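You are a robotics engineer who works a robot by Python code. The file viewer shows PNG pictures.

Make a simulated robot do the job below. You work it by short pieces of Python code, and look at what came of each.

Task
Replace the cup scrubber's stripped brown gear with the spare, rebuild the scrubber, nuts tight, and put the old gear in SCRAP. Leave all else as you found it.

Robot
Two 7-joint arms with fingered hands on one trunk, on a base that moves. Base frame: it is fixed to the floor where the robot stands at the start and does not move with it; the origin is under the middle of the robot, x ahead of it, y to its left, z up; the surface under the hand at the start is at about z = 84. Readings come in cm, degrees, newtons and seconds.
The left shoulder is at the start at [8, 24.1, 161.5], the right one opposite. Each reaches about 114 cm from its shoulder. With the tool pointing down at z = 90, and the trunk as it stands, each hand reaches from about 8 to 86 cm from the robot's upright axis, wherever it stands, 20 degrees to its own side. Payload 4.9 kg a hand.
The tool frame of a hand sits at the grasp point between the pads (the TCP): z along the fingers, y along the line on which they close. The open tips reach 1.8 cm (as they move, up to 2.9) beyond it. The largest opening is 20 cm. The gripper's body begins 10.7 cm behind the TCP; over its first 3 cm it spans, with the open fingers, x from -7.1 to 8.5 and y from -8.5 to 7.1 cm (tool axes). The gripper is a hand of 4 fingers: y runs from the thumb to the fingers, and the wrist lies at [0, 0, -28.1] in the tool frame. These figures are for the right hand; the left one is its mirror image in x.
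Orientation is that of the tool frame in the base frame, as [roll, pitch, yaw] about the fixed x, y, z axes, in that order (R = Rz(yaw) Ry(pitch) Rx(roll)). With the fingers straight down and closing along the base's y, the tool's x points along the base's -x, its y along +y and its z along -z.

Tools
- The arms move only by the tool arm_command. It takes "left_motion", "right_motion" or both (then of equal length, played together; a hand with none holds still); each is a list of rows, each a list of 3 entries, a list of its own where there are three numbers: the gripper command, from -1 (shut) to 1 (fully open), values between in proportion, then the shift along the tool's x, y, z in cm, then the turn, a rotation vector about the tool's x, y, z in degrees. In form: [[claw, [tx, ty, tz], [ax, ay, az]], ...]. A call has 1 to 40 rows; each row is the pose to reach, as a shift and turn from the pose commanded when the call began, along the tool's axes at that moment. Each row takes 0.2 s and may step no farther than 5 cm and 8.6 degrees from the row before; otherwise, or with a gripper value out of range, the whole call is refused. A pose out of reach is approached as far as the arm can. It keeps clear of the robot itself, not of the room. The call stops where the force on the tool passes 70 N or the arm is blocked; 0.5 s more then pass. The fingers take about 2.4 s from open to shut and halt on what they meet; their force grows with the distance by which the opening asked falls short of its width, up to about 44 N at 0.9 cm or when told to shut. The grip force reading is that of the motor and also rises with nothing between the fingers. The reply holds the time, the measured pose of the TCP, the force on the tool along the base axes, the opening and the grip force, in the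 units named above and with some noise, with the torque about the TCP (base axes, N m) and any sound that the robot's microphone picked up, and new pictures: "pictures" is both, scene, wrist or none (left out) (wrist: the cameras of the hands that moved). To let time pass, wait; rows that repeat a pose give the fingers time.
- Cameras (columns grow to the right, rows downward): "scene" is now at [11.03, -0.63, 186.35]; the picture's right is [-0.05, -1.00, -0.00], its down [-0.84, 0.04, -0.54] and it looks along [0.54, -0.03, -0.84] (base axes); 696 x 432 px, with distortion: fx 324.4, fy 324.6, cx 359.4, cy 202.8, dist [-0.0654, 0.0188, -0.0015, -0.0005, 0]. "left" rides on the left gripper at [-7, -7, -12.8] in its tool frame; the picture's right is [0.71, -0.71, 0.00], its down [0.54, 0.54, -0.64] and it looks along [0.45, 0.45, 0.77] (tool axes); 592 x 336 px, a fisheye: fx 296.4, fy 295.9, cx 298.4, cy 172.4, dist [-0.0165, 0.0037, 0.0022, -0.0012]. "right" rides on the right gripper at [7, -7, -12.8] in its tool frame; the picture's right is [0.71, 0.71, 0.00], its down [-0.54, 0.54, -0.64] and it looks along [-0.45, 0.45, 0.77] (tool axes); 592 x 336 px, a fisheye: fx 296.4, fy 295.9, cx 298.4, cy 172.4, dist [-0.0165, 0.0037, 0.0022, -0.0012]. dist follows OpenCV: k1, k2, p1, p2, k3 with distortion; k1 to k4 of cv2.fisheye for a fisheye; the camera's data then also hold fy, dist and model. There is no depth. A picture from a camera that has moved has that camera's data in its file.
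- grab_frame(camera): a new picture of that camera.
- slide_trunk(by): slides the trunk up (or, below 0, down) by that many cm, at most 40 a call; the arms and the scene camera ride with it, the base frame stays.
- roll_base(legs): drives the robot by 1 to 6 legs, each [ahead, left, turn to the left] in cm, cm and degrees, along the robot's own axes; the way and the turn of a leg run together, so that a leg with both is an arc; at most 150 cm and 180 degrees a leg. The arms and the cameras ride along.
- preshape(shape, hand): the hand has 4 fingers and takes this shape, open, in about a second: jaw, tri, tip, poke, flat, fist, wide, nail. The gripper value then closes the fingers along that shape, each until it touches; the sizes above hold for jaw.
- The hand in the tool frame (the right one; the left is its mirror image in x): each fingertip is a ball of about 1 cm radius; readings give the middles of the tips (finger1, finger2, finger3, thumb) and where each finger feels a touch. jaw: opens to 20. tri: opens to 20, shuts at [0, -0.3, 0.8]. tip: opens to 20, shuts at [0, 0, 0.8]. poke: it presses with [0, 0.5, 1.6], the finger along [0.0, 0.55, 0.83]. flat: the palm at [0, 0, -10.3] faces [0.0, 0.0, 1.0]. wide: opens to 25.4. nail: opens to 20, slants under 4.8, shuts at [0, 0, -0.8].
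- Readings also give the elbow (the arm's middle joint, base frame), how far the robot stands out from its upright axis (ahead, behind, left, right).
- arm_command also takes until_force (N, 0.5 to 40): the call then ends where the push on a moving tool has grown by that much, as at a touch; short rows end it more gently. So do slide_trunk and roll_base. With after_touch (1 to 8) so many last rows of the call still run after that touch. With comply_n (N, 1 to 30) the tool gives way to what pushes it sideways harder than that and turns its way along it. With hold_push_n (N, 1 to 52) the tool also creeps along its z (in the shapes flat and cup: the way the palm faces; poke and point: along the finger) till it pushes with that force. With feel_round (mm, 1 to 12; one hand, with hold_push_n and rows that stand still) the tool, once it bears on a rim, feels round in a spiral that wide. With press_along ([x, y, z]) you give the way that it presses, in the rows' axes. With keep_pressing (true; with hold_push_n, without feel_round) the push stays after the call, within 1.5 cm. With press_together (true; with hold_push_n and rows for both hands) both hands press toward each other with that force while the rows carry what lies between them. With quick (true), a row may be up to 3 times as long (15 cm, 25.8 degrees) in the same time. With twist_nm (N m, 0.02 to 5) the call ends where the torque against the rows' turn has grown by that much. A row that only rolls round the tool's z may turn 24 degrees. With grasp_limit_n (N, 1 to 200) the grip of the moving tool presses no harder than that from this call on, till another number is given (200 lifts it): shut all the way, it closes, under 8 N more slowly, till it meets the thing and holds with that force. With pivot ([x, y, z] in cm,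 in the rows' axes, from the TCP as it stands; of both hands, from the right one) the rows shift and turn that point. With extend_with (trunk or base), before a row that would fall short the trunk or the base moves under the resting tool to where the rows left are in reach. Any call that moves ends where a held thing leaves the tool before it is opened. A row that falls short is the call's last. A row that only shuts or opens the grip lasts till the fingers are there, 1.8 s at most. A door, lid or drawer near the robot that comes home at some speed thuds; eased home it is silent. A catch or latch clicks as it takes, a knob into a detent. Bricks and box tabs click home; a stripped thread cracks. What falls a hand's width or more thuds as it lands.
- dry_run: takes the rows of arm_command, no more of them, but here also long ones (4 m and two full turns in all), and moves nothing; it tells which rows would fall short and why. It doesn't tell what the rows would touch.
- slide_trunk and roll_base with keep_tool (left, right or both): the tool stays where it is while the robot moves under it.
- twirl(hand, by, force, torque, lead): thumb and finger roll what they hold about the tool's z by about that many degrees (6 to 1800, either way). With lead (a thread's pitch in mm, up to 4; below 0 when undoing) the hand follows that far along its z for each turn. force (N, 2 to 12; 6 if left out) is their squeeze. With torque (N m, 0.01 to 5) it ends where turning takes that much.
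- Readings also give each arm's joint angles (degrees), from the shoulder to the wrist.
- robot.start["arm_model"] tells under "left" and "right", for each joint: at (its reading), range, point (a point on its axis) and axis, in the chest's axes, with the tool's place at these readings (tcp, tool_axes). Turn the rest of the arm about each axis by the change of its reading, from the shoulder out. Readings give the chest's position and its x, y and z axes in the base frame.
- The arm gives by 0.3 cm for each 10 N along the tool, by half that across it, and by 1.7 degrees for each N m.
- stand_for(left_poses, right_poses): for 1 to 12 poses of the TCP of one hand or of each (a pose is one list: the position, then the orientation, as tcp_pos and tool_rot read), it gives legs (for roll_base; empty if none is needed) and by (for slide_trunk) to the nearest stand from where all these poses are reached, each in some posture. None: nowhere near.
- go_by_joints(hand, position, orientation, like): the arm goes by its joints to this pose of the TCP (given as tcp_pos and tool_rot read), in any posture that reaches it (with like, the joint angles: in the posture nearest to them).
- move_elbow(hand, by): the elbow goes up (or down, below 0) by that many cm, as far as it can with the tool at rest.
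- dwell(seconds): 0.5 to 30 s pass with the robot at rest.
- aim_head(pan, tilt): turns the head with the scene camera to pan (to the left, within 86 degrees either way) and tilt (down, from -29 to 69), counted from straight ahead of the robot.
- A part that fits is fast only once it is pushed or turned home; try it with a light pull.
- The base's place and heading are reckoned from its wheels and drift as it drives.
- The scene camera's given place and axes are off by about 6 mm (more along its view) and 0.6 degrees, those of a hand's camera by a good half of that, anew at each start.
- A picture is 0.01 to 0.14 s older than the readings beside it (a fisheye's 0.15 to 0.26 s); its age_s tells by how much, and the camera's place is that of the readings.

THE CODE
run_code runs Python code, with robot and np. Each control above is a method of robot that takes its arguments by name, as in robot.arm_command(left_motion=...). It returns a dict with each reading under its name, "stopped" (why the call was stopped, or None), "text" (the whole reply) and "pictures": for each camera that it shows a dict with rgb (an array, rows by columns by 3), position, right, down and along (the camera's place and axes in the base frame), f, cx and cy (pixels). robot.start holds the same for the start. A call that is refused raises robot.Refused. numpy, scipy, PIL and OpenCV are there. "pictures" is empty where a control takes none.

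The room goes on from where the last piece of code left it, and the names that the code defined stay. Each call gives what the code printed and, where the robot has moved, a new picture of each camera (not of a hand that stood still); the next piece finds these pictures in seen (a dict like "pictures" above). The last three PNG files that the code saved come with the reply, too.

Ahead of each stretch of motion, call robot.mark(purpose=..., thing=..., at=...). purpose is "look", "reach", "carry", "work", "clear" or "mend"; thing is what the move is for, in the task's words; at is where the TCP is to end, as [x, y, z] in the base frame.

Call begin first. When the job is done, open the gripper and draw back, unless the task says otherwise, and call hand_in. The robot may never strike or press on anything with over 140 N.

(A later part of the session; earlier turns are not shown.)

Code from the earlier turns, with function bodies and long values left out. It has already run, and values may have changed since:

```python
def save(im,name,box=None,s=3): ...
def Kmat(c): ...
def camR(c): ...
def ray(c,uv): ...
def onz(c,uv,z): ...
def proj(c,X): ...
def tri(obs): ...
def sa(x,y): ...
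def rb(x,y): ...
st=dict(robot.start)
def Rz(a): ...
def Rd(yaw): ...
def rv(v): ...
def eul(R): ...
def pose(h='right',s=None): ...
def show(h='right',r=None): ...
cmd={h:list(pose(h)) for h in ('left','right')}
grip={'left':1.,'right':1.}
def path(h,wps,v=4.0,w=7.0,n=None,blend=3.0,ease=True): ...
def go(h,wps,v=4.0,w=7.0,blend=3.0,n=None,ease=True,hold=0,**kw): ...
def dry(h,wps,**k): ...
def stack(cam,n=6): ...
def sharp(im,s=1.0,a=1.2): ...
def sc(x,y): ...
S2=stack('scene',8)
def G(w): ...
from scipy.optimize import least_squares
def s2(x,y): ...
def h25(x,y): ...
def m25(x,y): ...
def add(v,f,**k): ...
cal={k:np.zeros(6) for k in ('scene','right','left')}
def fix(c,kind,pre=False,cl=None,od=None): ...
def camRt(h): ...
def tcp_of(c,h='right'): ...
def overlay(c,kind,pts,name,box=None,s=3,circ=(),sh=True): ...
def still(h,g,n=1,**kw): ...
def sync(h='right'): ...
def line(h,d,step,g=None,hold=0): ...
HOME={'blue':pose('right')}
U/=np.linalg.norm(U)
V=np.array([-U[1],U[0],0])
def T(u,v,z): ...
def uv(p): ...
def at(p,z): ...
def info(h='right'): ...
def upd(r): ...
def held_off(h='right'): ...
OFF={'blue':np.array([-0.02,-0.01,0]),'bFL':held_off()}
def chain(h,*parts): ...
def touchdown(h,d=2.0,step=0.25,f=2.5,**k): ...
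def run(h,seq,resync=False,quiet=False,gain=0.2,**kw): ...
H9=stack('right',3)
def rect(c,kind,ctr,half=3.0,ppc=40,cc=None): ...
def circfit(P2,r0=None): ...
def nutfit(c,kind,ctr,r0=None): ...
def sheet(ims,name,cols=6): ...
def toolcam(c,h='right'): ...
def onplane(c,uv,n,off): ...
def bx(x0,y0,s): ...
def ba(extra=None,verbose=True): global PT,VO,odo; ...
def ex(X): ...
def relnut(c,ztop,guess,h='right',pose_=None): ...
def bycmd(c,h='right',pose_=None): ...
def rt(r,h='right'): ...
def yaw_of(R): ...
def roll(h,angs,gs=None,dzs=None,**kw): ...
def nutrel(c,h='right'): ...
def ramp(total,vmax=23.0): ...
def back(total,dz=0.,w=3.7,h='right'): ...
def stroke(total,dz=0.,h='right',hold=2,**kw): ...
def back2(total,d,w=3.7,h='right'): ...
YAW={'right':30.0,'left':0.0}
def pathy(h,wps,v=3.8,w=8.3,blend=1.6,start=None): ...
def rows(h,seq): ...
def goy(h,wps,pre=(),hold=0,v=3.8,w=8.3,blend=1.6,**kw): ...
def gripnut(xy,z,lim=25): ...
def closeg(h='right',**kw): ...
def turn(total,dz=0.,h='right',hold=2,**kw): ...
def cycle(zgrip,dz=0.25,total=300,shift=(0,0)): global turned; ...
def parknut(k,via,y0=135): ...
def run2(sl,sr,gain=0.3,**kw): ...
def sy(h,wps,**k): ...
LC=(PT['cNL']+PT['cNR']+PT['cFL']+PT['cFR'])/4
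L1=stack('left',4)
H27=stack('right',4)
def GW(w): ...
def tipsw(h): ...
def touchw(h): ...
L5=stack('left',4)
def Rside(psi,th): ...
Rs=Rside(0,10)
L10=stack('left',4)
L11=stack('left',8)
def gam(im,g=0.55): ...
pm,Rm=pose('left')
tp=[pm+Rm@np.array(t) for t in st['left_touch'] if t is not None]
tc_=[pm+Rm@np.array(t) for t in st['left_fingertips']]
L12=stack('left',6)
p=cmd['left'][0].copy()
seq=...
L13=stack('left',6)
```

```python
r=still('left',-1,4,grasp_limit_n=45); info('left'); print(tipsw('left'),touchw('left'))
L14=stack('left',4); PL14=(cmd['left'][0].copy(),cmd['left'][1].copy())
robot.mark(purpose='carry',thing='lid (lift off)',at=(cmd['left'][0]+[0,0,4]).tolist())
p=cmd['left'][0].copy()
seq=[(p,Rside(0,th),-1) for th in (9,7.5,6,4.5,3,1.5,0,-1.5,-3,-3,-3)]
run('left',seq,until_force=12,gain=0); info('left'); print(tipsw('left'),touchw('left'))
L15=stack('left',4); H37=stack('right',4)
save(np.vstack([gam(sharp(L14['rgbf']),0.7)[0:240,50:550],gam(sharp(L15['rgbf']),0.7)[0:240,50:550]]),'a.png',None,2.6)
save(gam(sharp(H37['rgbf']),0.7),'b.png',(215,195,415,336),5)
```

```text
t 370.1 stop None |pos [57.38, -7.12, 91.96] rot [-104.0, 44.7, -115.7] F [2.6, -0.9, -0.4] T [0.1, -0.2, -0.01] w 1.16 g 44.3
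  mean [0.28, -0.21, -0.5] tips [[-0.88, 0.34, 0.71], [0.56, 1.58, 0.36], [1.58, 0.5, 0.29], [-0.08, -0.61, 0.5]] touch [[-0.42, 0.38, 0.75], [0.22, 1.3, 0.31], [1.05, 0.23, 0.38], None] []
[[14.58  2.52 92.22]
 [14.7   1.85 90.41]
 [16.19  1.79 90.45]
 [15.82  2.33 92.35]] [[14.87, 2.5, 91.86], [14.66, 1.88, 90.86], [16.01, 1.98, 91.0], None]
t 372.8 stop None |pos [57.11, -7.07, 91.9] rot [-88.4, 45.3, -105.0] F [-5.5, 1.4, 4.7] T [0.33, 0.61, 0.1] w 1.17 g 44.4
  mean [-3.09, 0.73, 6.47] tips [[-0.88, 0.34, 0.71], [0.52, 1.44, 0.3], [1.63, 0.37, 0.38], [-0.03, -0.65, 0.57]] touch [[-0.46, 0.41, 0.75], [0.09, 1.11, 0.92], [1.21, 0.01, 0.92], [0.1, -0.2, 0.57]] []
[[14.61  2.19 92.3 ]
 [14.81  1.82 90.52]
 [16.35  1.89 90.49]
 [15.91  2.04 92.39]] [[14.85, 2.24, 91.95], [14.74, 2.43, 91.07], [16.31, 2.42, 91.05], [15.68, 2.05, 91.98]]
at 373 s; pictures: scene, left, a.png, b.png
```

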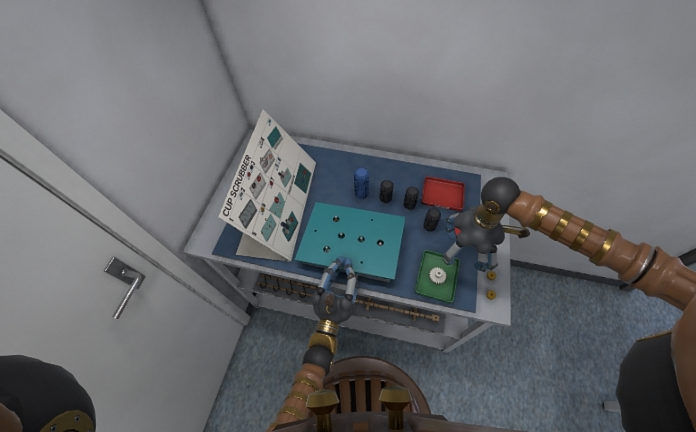

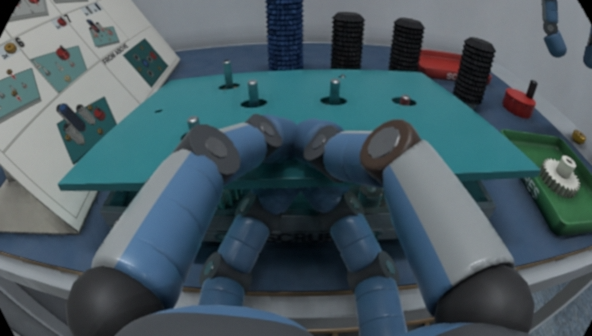

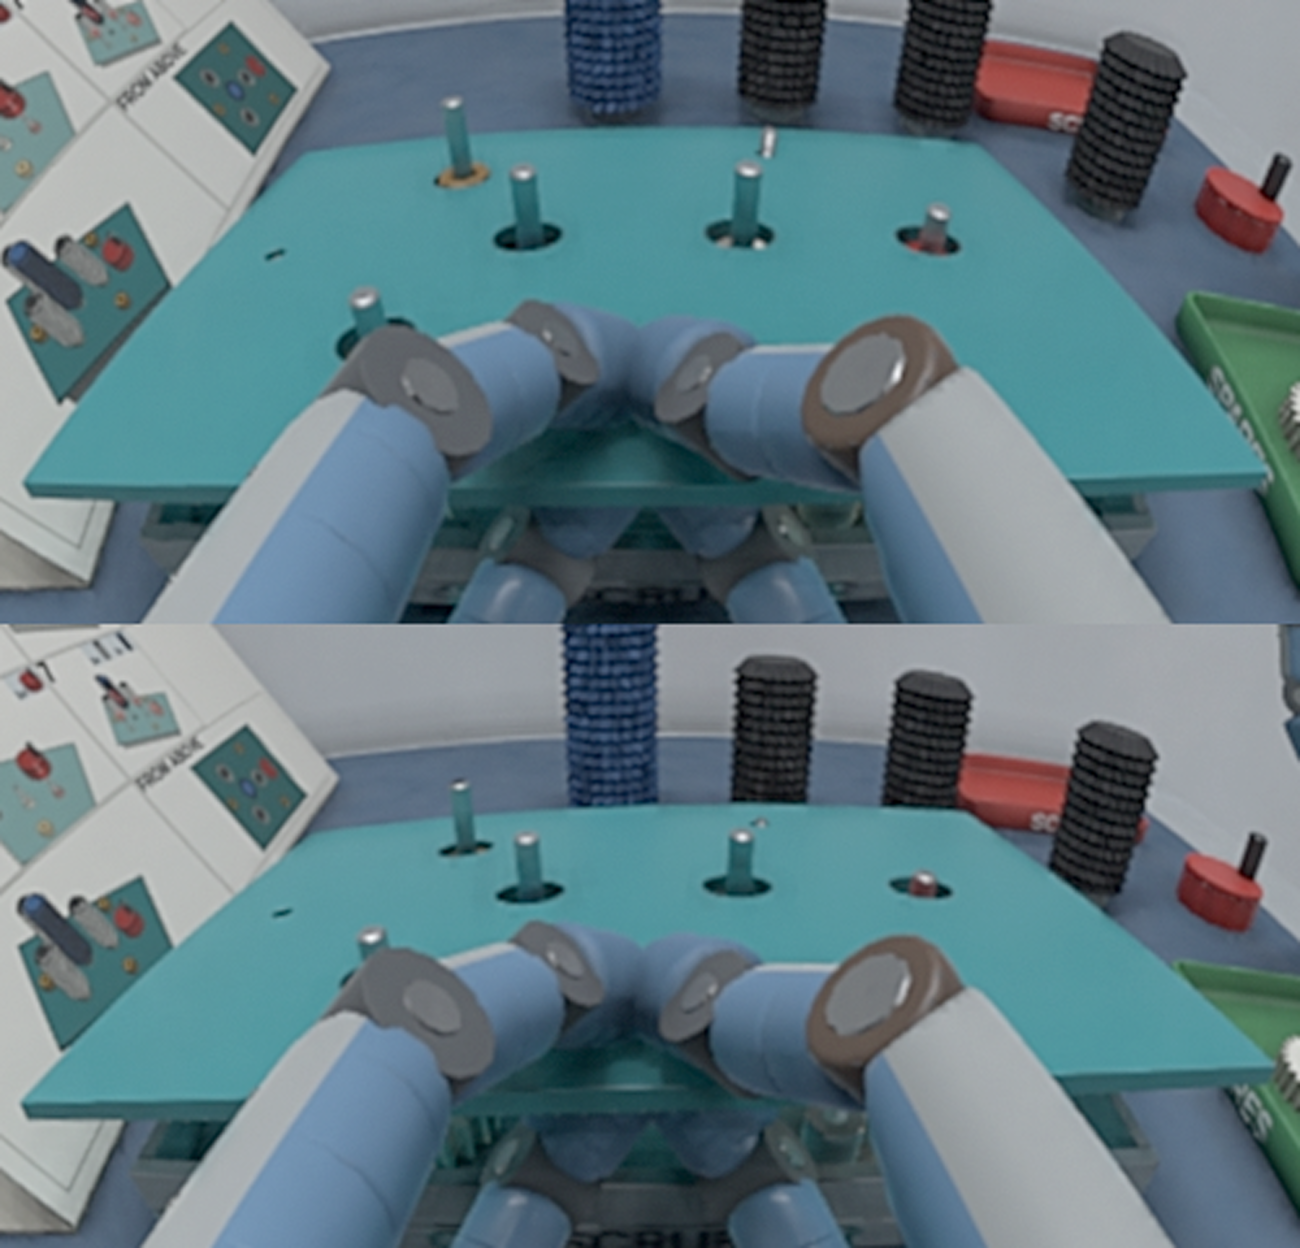

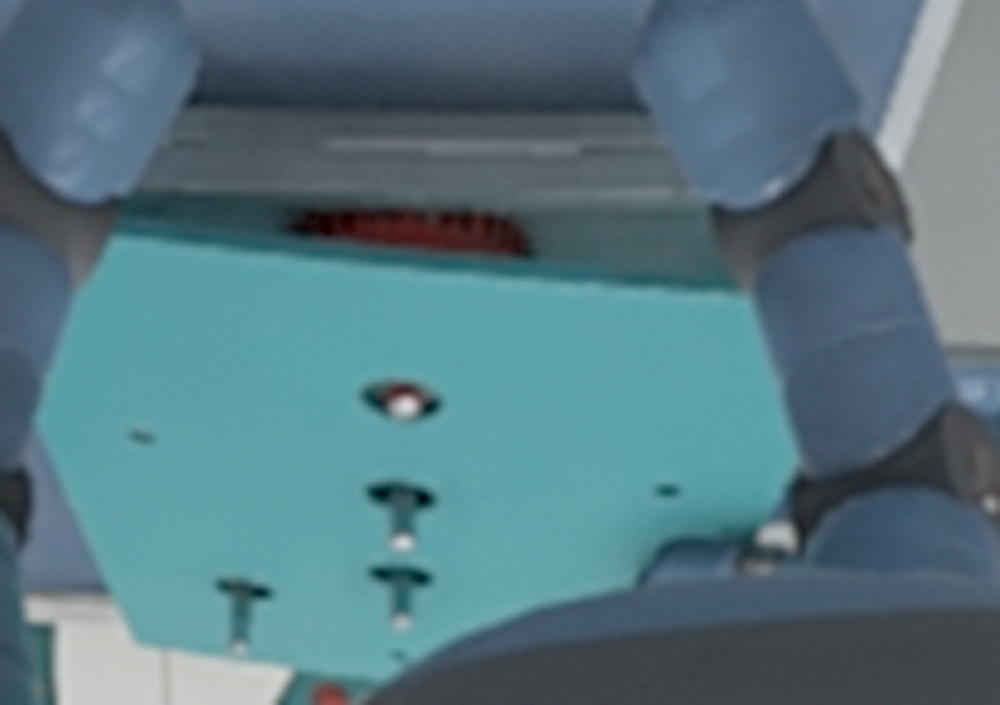

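```python
p=cmd['left'][0].copy()
seq=[(p+[0,0,dz],Rside(0,th),-1) for dz,th in [(0.3,-3),(0.6,-4),(0.9,-5),(1.15,-6.5),(1.4,-8),(1.6,-9),(1.6,-9),(1.6,-9)]]
run('left',seq,gain=0); info('left'); print(tipsw('left'),touchw('left'))
L16=stack('left',4); H38=stack('right',4); S10=stack('scene',6)
save(gam(sharp(L16['rgbf']),0.7)[0:240,40:560],'a.png',None,3)
save(gam(sharp(H38['rgbf']),0.7),'b.png',(215,195,415,336),5)
overlay(S10,'scene',[],'c.png',(290,190,415,290),9)
```

```text
t 374.9 stop None |pos [57.31, -7.24, 93.42] rot [-77.7, 44.7, -97.4] F [-0.3, -0.3, -3.7] T [0.14, 0.43, -0.02] w 1.18 g 43.9
  mean [0.28, 0.22, -3.8] tips [[-0.74, 0.36, 0.68], [0.5, 1.59, 0.32], [1.63, 0.37, 0.38], [-0.03, -0.59, 0.56]] touch [[-0.4, 0.41, 0.6], [0.18, 1.18, 0.92], [1.11, 0.03, 0.82], [0.03, -0.17, 0.43]] []
[[14.8   2.36 93.79]
 [14.8   2.27 92.01]
 [16.46  2.31 92.07]
 [15.98  2.21 93.94]] [[15.0, 2.32, 93.51], [14.87, 2.78, 92.61], [16.34, 2.65, 92.74], [15.72, 2.13, 93.58]]
at 375 s; pictures: scene, left, a.png, b.png, c.png
```

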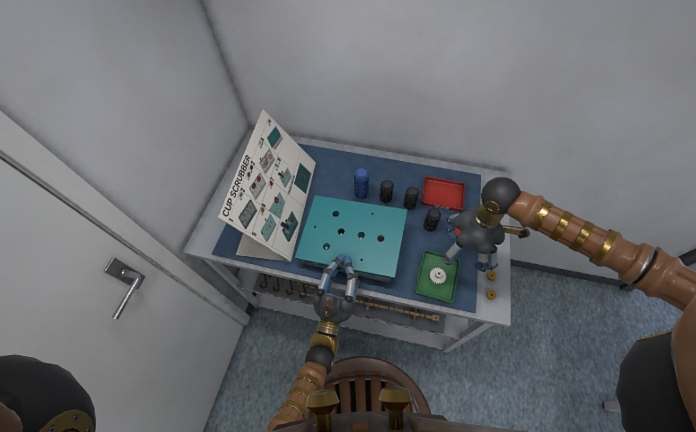

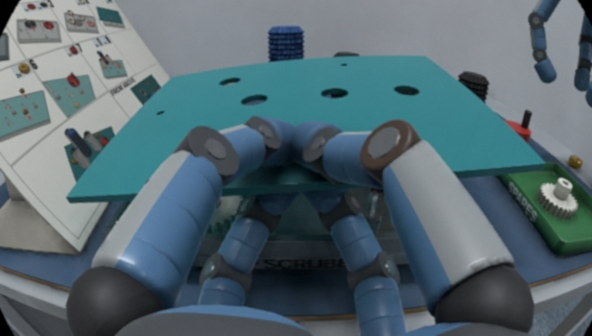

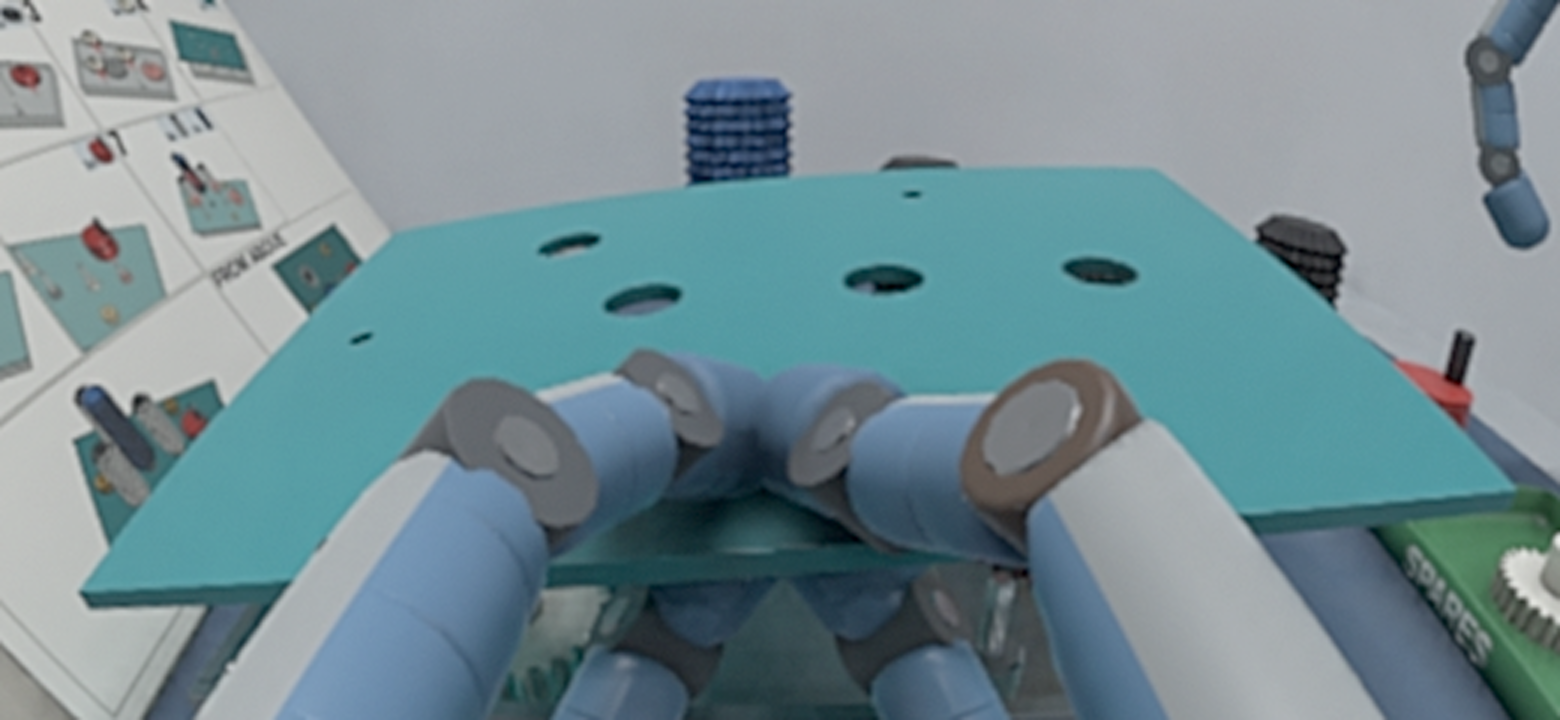

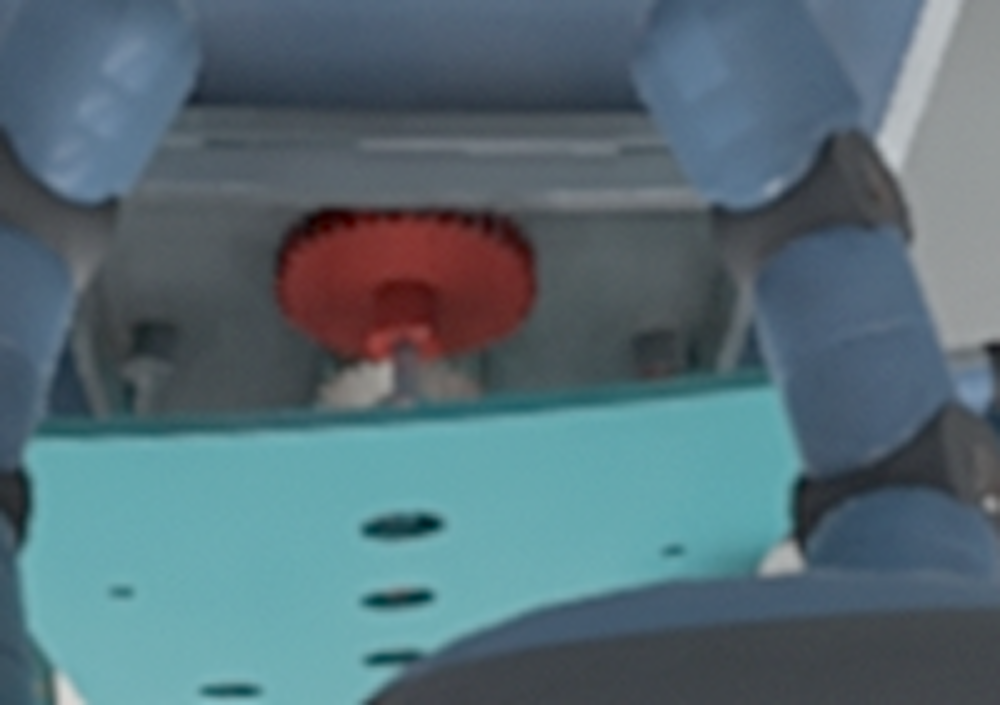

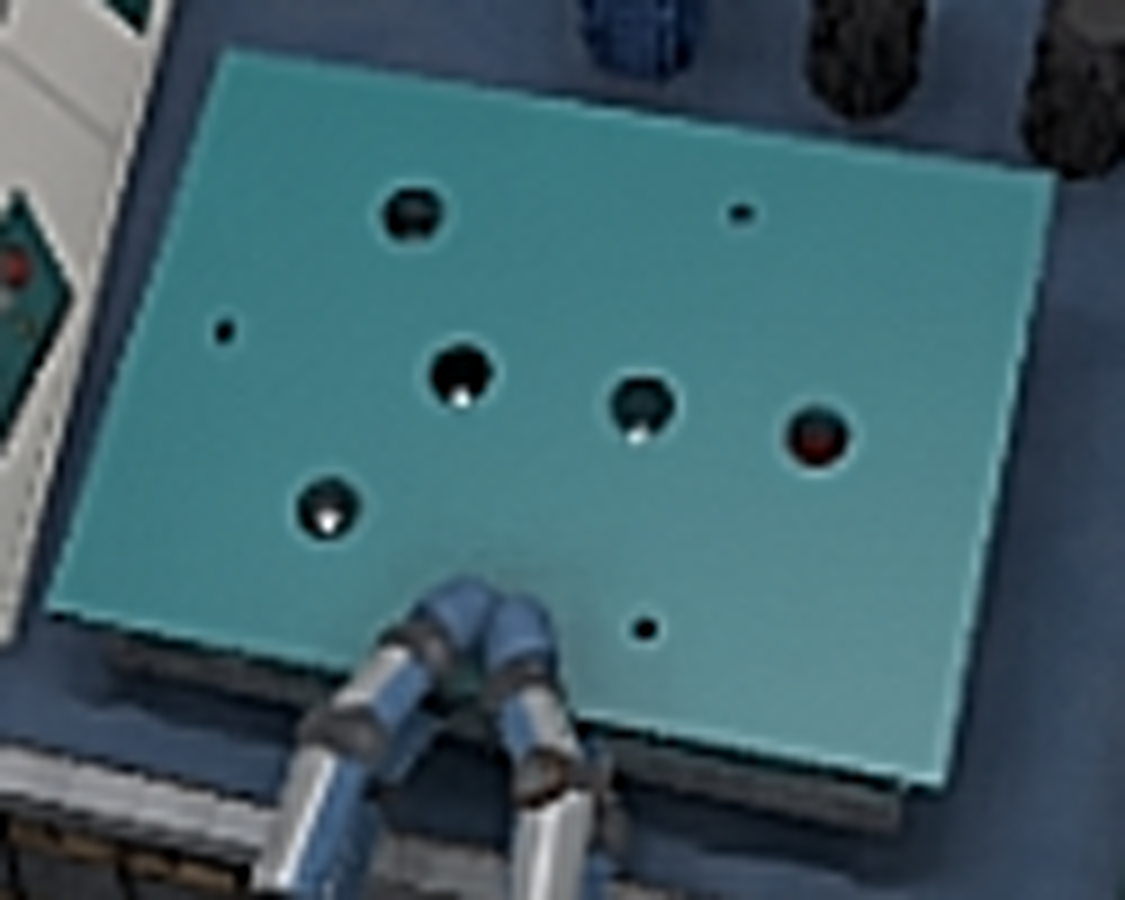

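```python
for k in ('nL','nF','nN'): PT['s'+k[1:]]=at(PT[k],90.22)
LO=[(L10,h25,dict(pFL=(588,12),pB=(651,50),pR=(829,48),pC=(985,88),pNL=(527,122),sL=(443,126),sF=(851,43),sN=(913,217))),
    (L11,bx(60,0,3.2),dict(pFL=(530,15),pB=(613,72),pR=(883,67),pC=(1112,127),pNL=(418,188),sL=(316,188),sF=(909,58))),
    (L1,h25,dict(pC=(478,47),pR=(661,269),pB=(830,453),pNL=(1073,427),pFL=(734,597),sF=(422,339),sL=(955,551))),
    (L5,h25,dict(pC=(434,86),pR=(655,338),pB=(854,526),pNL=(1122,489),pFL=(751,668),sF=(403,404),sL=(989,603))),
    (L13,bx(60,0,3.2),dict(pFL=(525,119),pB=(611,205),pR=(886,201),pC=(1119,254),sF=(913,157)))]
def f(x):
    res=[x[:6]/[.25,.25,.4,.25,.25,.25]]
    for i,(c,fn,d) in enumerate(LO):
        vo=x[6+6*i:12+6*i]; cc=fix(c,'left',cl={'left':x[:6]+vo}); res.append(vo/[.1,.1,.1,.1,.1,.1])
        res.append(((proj(cc,[PT[k] for k in d])-[fn(*a) for a in d.values()])/0.6).ravel())
    return np.concatenate(res)
s=least_squares(f,np.zeros(6+6*len(LO))); cal['left']=s.x[:6]; print(s.x.reshape(-1,6),s.cost)
RT=np.stack([U,V,[0,0,1]],1)
LM={k:np.array([*(RT.T@(PT[k]-LC))[:2],0]) for k in ('cNL','cFL','cFR','cNR','pB','pR','pC','pFL','pNL','nL','nF','nN')}
def lidpose(ob,x0=None,sig=None):
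    def f(x):
        R=RT@rv(x[3:]); res=[]
        for cc,fn,d,sg in ob: res.append(((proj(cc,[x[:3]+R@LM[k] for k in d])-np.array([fn(*a) for a in d.values()]))/sg).ravel())
        return np.concatenate(res)
    s=least_squares(f,np.r_[at(LC,93),0,0,0] if x0 is None else x0)
    print('lid centre uvz',uv(s.x[:3]),'rot about u,v,z',s.x[3:],'rms',np.sqrt(np.mean(s.fun**2)).round(2)); return s.x
oL=(fix(L16,'left'),bx(40,0,3),dict(cNL=(81,592),cFL=(393,233),cFR=(1157,169),cNR=(1516,490),pB=(643,299),pR=(884,279),pC=(1100,271),pFL=(569,245),nL=(361,339),nF=(912,194)),0.6)
oS=(fix(S10,'scene'),bx(290,190,9),dict(cNL=(45,606),cFL=(226,46),cFR=(1058,175),cNR=(943,786),pB=(461,375),pR=(642,405),pC=(817,436),pFL=(412,214),pNL=(328,508),nL=(224,331),nF=(741,213),nN=(645,629)),0.3)
oR=(fix(H38,'right'),bx(215,195,5),dict(pC=(402,526),pR=(398,597),pFL=(231,690),nF=(121,592),nN=(673,550)),0.7)
lidpose([oL]);lidpose([oS]);xl=lidpose([oL,oS,oR]); print(uv(cmd['left'][0]))
```

```text
[[-0.07 -0.07  0.03  0.01  0.06  0.24]
 [ 0.07  0.05 -0.07 -0.01  0.07 -0.03]
 [ 0.03 -0.21  0.06  0.04  0.03 -0.07]
 [-0.09  0.18 -0.   -0.04 -0.08  0.04]
 [-0.13  0.14  0.06 -0.06 -0.07  0.1 ]
 [ 0.11 -0.16 -0.04  0.06  0.06 -0.01]] 26.99365334007143
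lid centre uvz [15.47 10.84 94.5 ] rot about u,v,z [ 6.37 -4.45 -0.36] rms 0.63
lid centre uvz [15.58 11.11 94.77] rot about u,v,z [ 6.43 -5.18 -0.7 ] rms 0.48
lid centre uvz [15.49 11.09 94.48] rot about u,v,z [ 6.48 -4.48 -0.36] rms 1.59
[15.55  1.57 93.35]
at 375 s; pictures: none, as the robot has not moved
```

```python
Rerr=RT@rv(xl[3:])@RT.T
p0,R0_=cmd['left'][0].copy(),cmd['left'][1].copy()
Rlev=Rerr.T@R0_; LID_IN={'c':R0_.T@(xl[:3]-p0),'R':R0_.T@RT@rv(xl[3:])}
p1=at(p0,96.4); pA=T(12,-11,96.4); RA=Rz(-55)@Rlev
def lidcorners(p,R): return np.array([uv(p+R@(LID_IN['c']+LID_IN['R']@LM[k])) for k in ('cNL','cFL','cFR','cNR')])
print(lidcorners(p1,Rlev)); print(lidcorners(pA,RA))
seq=path('left',[(p1,Rlev,None),(T(13.5,-5,96.4),Rz(-20)@Rlev,None),(pA,RA,None)],v=1.6,w=4,blend=2.0)
print(len(seq),robot.dry_run(left_motion=rows('left',seq))['text'])
for s_ in seq[::3]: print(lidcorners(s_[0],s_[1])[:,:].round(1).tolist())
```

```text
[[-0.12  0.01 96.45]
 [-0.15 22.32 96.45]
 [31.06 22.19 96.45]
 [31.14  0.1  96.45]]
[[  1.74   0.94  96.45]
 [ 19.99  13.77  96.45]
 [ 37.79 -11.87  96.45]
 [ 19.73 -24.61  96.45]]
19 every row is in reach
left fingertips at the last pose, as now bent (base frame): [[47.1, -0.7, 96.9], [47.0, -0.4, 95.0], [45.6, -1.0, 95.1], [45.9, -1.0, 96.9]]
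[[-0.1, 0.2, 92.4], [-0.1, 22.4, 94.7], [31.1, 21.9, 96.9], [31.1, -0.0, 94.6]]
[[-0.5, -0.1, 96.3], [0.6, 22.1, 96.4], [31.8, 20.5, 96.5], [30.8, -1.6, 96.4]]
[[-1.5, -0.7, 96.5], [3.9, 20.9, 96.5], [34.1, 13.3, 96.5], [28.9, -8.2, 96.5]]
[[-1.6, -0.6, 96.5], [8.0, 19.6, 96.5], [36.1, 6.0, 96.5], [26.7, -13.9, 96.5]]
[[-0.7, 0.3, 96.5], [12.7, 18.1, 96.5], [37.6, -0.7, 96.5], [24.4, -18.4, 96.5]]
[[0.7, 0.8, 96.5], [17.4, 15.6, 96.5], [38.0, -7.8, 96.5], [21.5, -22.5, 96.5]]
[[1.7, 0.9, 96.5], [20.0, 13.8, 96.5], [37.8, -11.9, 96.5], [19.7, -24.6, 96.5]]
at 375 s; pictures: scene
```

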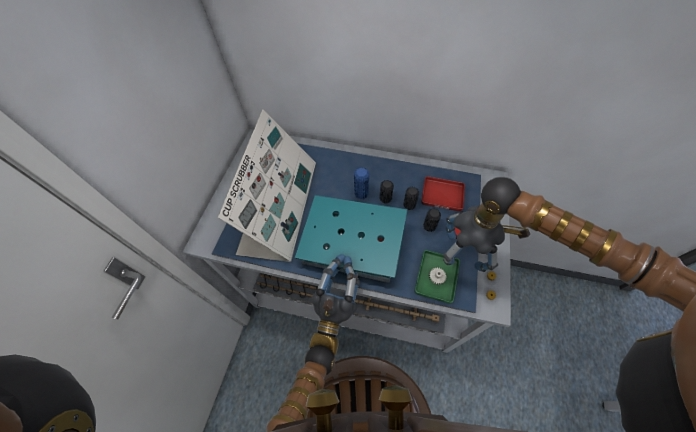

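```python
robot.mark(purpose='carry',thing='lid (hold it aside)',at=pA.tolist())
seq=path('left',[(p1,Rlev,None),(T(13.5,-5,96.4),Rz(-20)@Rlev,None),(pA,RA,None)],v=1.3,w=3.2,blend=2.0)
run('left',seq+[seq[-1]]*2,gain=0); info('left'); print(st['left_joint angles'],st['left_elbow'])
L17=stack('left',4); S11=stack('scene',8)
save(np.vstack([gam(sharp(L16['rgbf']),0.7)[0:240,40:560],gam(sharp(L17['rgbf']),0.7)[0:240,40:560]]),'a.png',None,2.2)
overlay(S11,'scene',[],'b.png',(290,190,415,290),9)
```

```text
t 381.1 stop None |pos [46.08, -0.24, 96.54] rot [-86.3, 49.4, -158.2] F [0.1, 0.5, -4.4] T [0.39, 0.12, -0.01] w 1.27 g 44.0
  mean [0.09, 0.09, -4.17] tips [[-0.75, 0.51, 0.64], [0.7, 1.63, 0.32], [1.63, 0.37, 0.38], [0.04, -0.54, 0.41]] touch [[-0.3, 0.5, 0.52], [0.32, 1.15, 0.86], [1.17, 0.12, 0.75], [0.08, -0.08, 0.45]] []
[-80.9, -43.0, 29.1, 82.2, -13.2, 54.2, 158.6] [14.46, 41.74, 126.58]
at 381 s; pictures: scene, left, a.png, b.png
```

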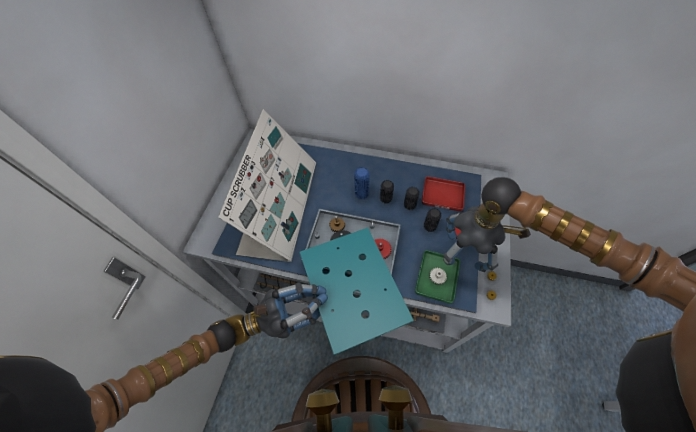

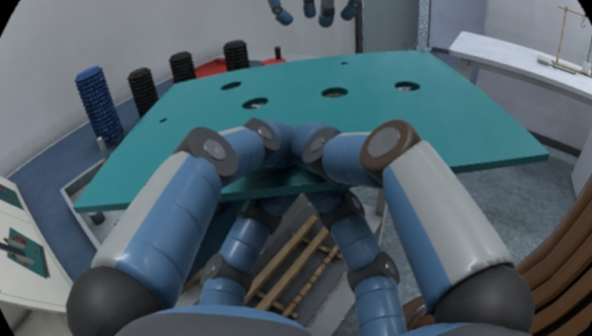

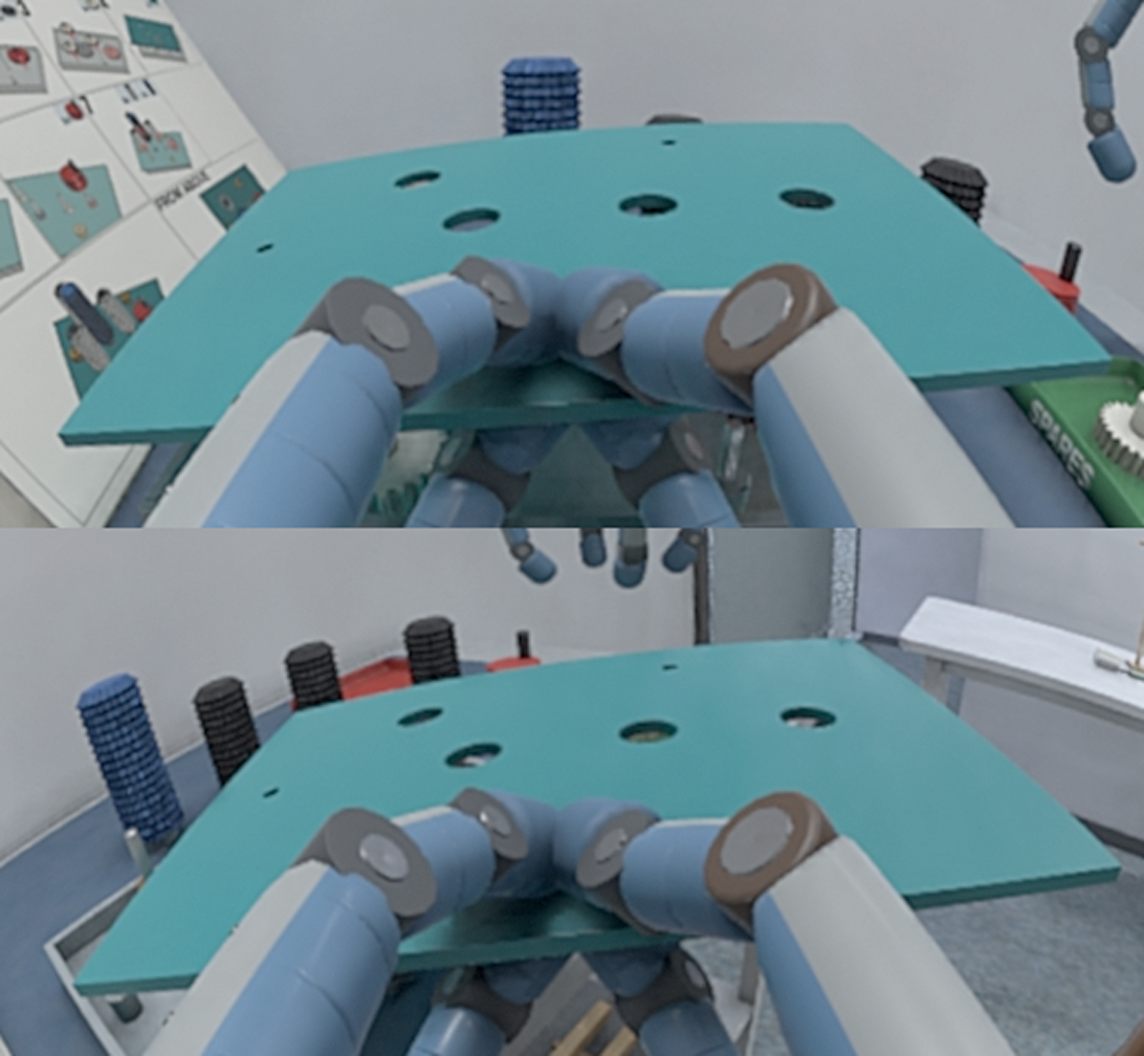

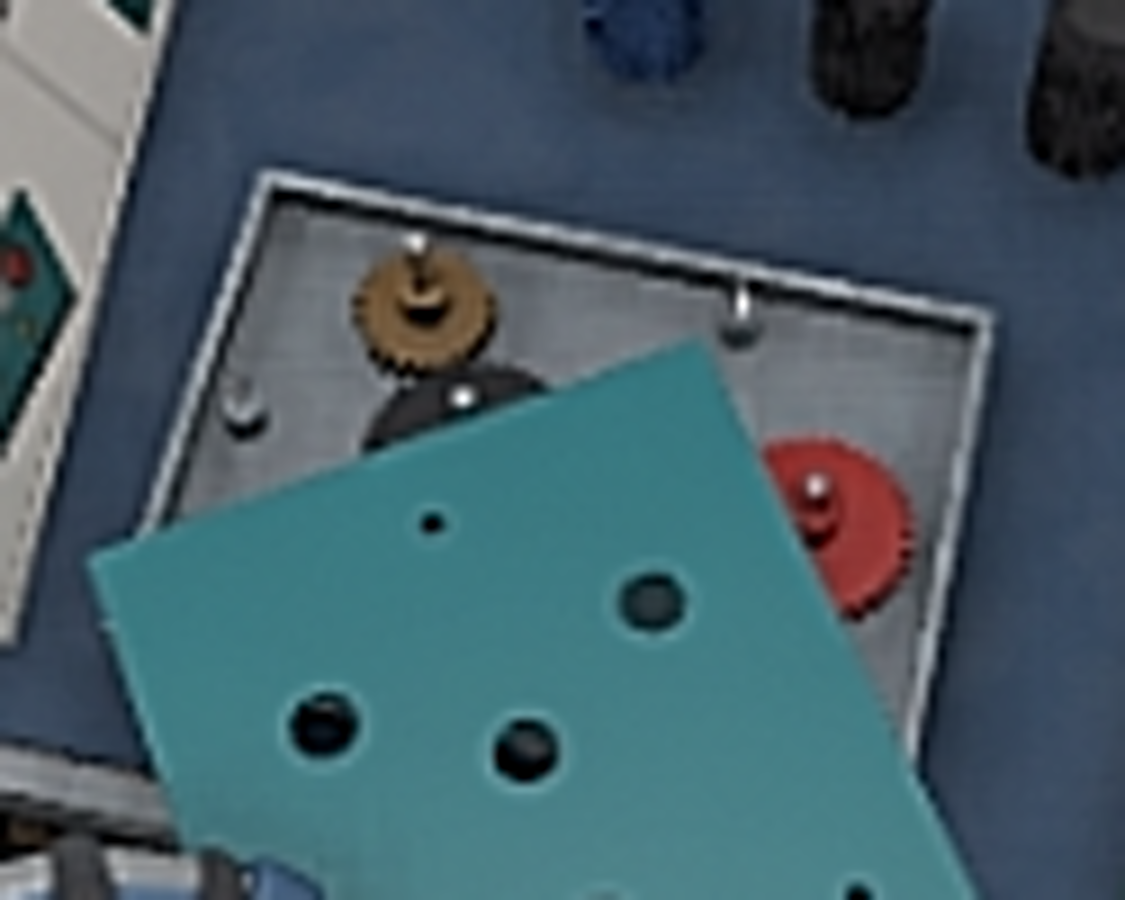

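```python
ch=fix(H27,'right'); c9=fix(H9,'right'); cs=fix(S2,'scene'); cl_=fix(L10,'left')
X,e=tri([(ch,h25(870,344)),(c9,(528,81)),(cs,s2(1048,725)),(cl_,h25(1376,261))]); print('spare hub top',X,uv(X),e); SP=X
b=PT['hFL']; YAW['right']=30; cmd['right'][0]=cmd['right'][0]
robot.mark(purpose='reach',thing='brown gear',at=at(b,89.5).tolist())
r=goy('right',[(T(44,14,102.5),None,None),(T(22,21,102.5),-12,G(5)),(at(b,101),-28,G(3.6)),(at(b,93.5),None,None)],hold=1,gain=0.35,blend=2)
H39=stack('right',5); L18=stack('left',2)
overlay(bycmd(H39),'right',[b,PT['pFL'],PT['pB'],PT['hB']],'a.png',(150,0,450,240),5,circ=[(b,0.9),(at(b,87.3),2.8)])
save(np.vstack([L17['rgb'][30:230,40:560],L18['rgb'][30:230,40:560]]),'b.png',None,1.6)
```

```text
spare hub top [ 53.71 -36.34  88.62] [44.55  6.19 88.62] [array([-0.7,  1.2]), array([-0.9, -0.3]), array([0.2, 0.2]), array([0.6, 0.3])]
  resid [-0.02  0.29  0.03] cam [0.03 0.32 0.15]
t 385.6 stop None |pos [73.64, -4.44, 93.53] rot [-180.0, 0.2, 151.9] F [0.6, -0.2, 0.7] T [0.01, 0.0, 0.01] w 3.65 g 0.1
at 386 s; pictures: scene, right, a.png, b.png
```

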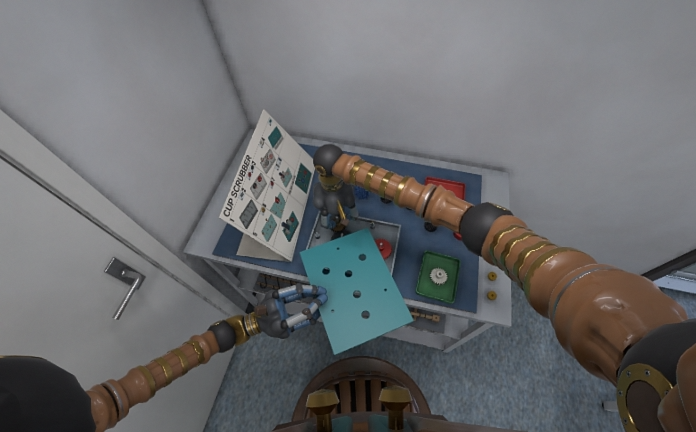

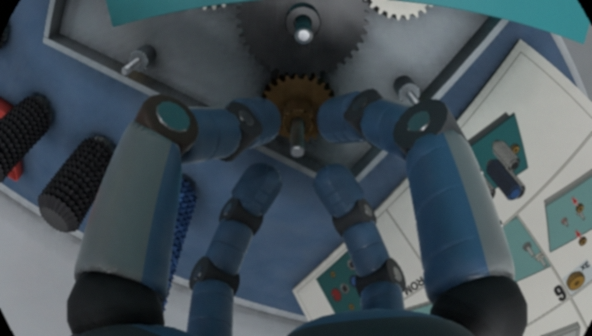

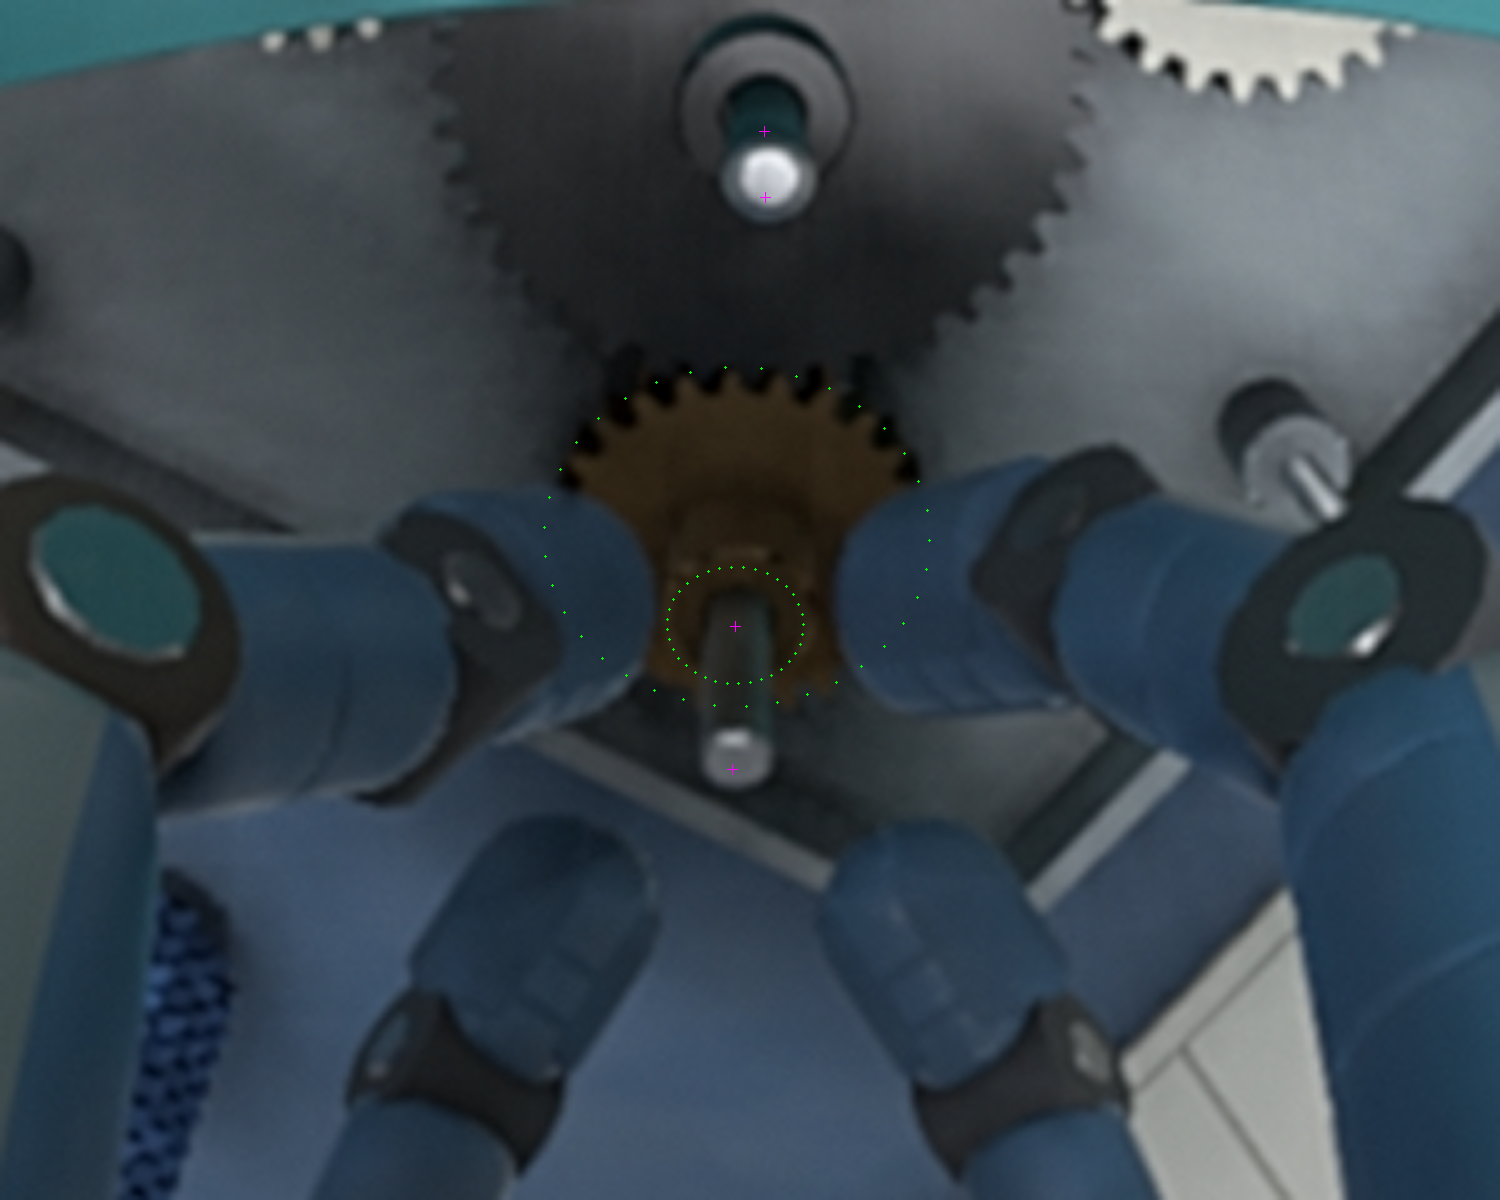

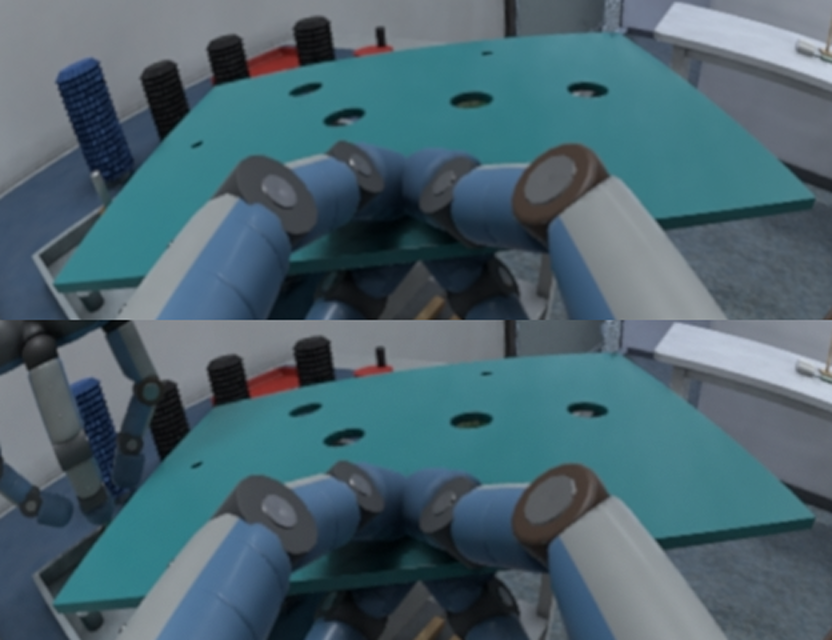

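```python
cmd['right'][0]=cmd['right'][0]+[0.03,0.14,0.03]
q=at(b,89.5); R=cmd['right'][1]; p=cmd['right'][0]
seq=[(p+(q-p)*s,R,grip['right']) for s in (0.2,0.45,0.7,0.9,1,1)]
run('right',seq,gain=0.3,until_force=5)
H40=stack('right',4); P40=(cmd['right'][0].copy(),cmd['right'][1].copy())
closeg(grasp_limit_n=15); show(); info()
HOME['gear']=(cmd['right'][0].copy(),cmd['right'][1].copy()); OFF['gear']=held_off(); H41=stack('right',4)
robot.mark(purpose='work',thing='brown gear (pull off its pin)',at=at(b,91).tolist())
r=run('right',line('right',[0,0,1.5],0.3,hold=1),until_force=10,gain=0); info()
H42=stack('right',4)
save(np.hstack([gam(sharp(x['rgbf']),0.7)[30:220,220:380] for x in (H40,H41,H42)]),'a.png',None,3.3)
```

```text
t 387.9 stop None |pos [73.61, -4.79, 89.65] rot [-180.0, 0.0, 151.9] F [-1.4, 0.0, 4.2] T [0.05, 0.13, 0.02] w 3.69 g 0.2
  grip w 2.81 g 12.1 off(world) [0.04 0.09 0.  ] F [-1.36, 0.37, 2.63]
t 389.4 stop None |pos [73.65, -4.78, 89.45] rot [-179.9, 0.1, 151.9] F [-2.6, 0.3, 0.0] T [0.03, 0.04, 0.03] w 2.81 g 12.1
  mean [-1.36, 0.37, 2.63] tips [[1.67, -0.04, 0.66], [-0.01, 1.8, 0.38], [-1.66, 0.07, 0.43], [-0.01, -1.61, 0.4]] touch [[0.99, -0.13, 0.74], [0.14, 0.9, 0.41], [-0.86, 0.09, 0.37], [-0.11, -0.78, 0.45]] []
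t 391.1 stop None |pos [73.59, -4.76, 90.82] rot [-179.8, 0.1, 152.0] F [-2.4, 3.0, -2.1] T [0.01, 0.03, -0.02] w 2.74 g 15.2
  mean None tips [[1.63, -0.06, 0.58], [0.1, 1.82, 0.32], [-1.66, 0.07, 0.43], [-0.01, -1.61, 0.4]] touch [[1.07, -0.07, 0.59], [0.08, 1.01, 0.31], [-0.75, 0.13, 0.42], [-0.06, -0.82, 0.39]] []
at 391 s; pictures: scene, right, a.png
```

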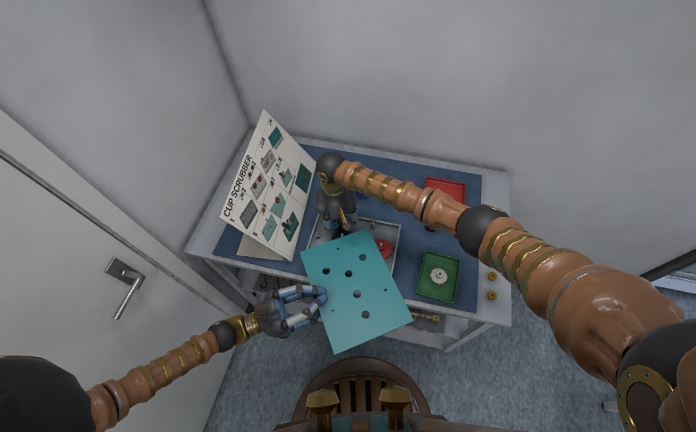

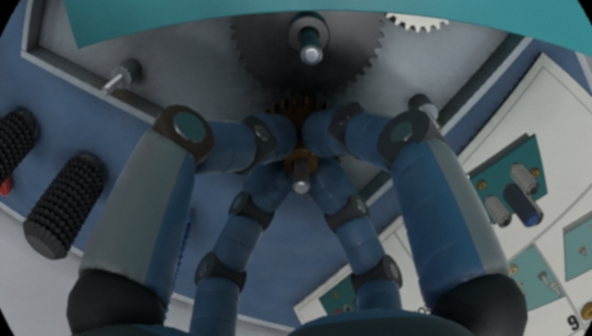

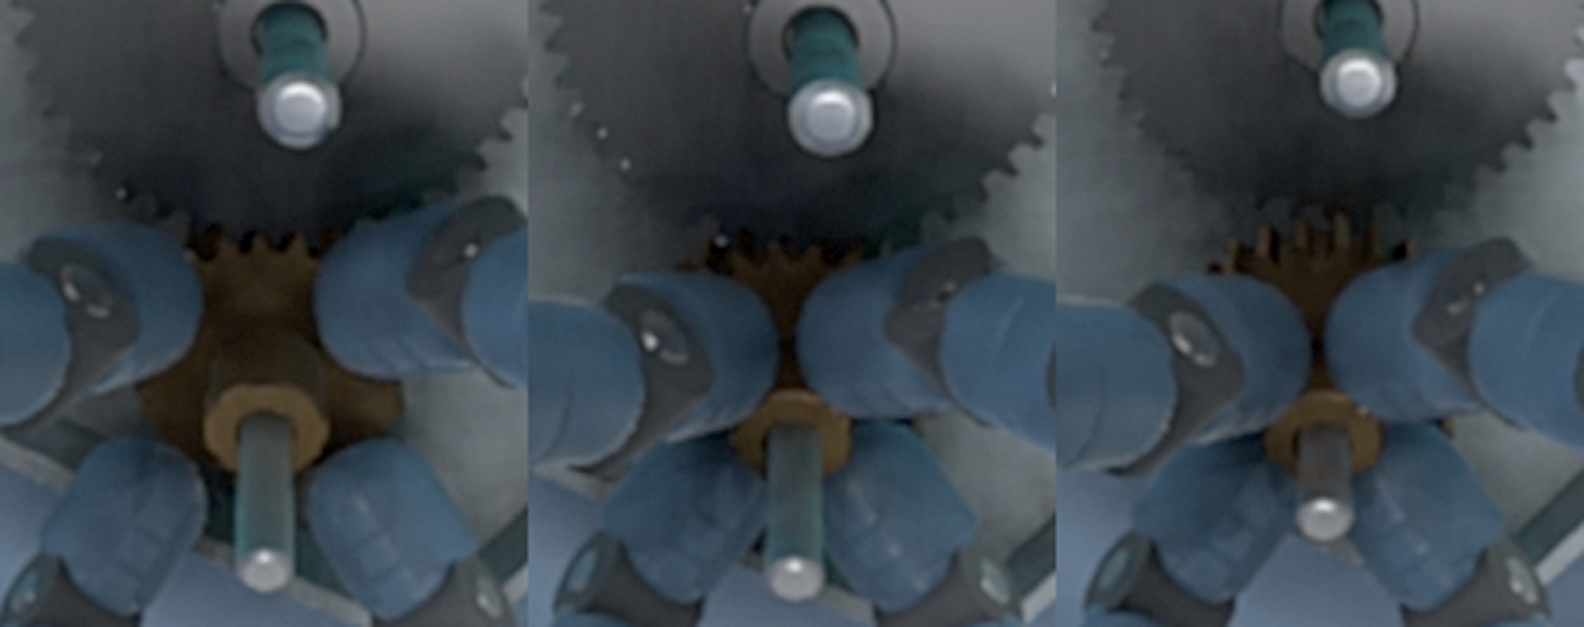

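```python
p=cmd['right'][0]+[-0.06,0.09,0]; R=cmd['right'][1]
SCR=T(43.8,38.0,0)
robot.mark(purpose='carry',thing='brown gear (to SCRAP)',at=at(SCR,88.6).tolist())
pre=[(p+[0,0,dz],R,-1) for dz in (0.5,1.3,2.4,3.6,4.8,6.0)]
r=goy('right',[(at(p,101.8),None,None),(T(22,23,101.8),None,None),(at(SCR,100.5),None,None),(at(SCR,90.0),None,None)],pre=pre,v=3.5); info()
H43=stack('right',3); save(sharp(H43['rgbf']),'a.png',(120,0,480,260),3)
```

```text
resid [ 0.07 -0.01 -0.01] cam [0.15 0.06 0.07]
t 397.2 stop None |pos [84.59, -44.3, 89.99] rot [-179.6, 0.3, 151.9] F [0.1, -1.4, -0.1] T [0.05, 0.0, 0.04] w 2.76 g 10.5
  mean None tips [[1.63, -0.06, 0.58], [-0.04, 1.82, 0.42], [-1.66, 0.07, 0.43], [0.05, -1.71, 0.42]] touch [[0.98, 0.02, 0.58], [0.15, 0.98, 0.4], [-0.89, 0.09, 0.43], [-0.15, -0.8, 0.36]] []
at 397 s; pictures: scene, right, a.png
```

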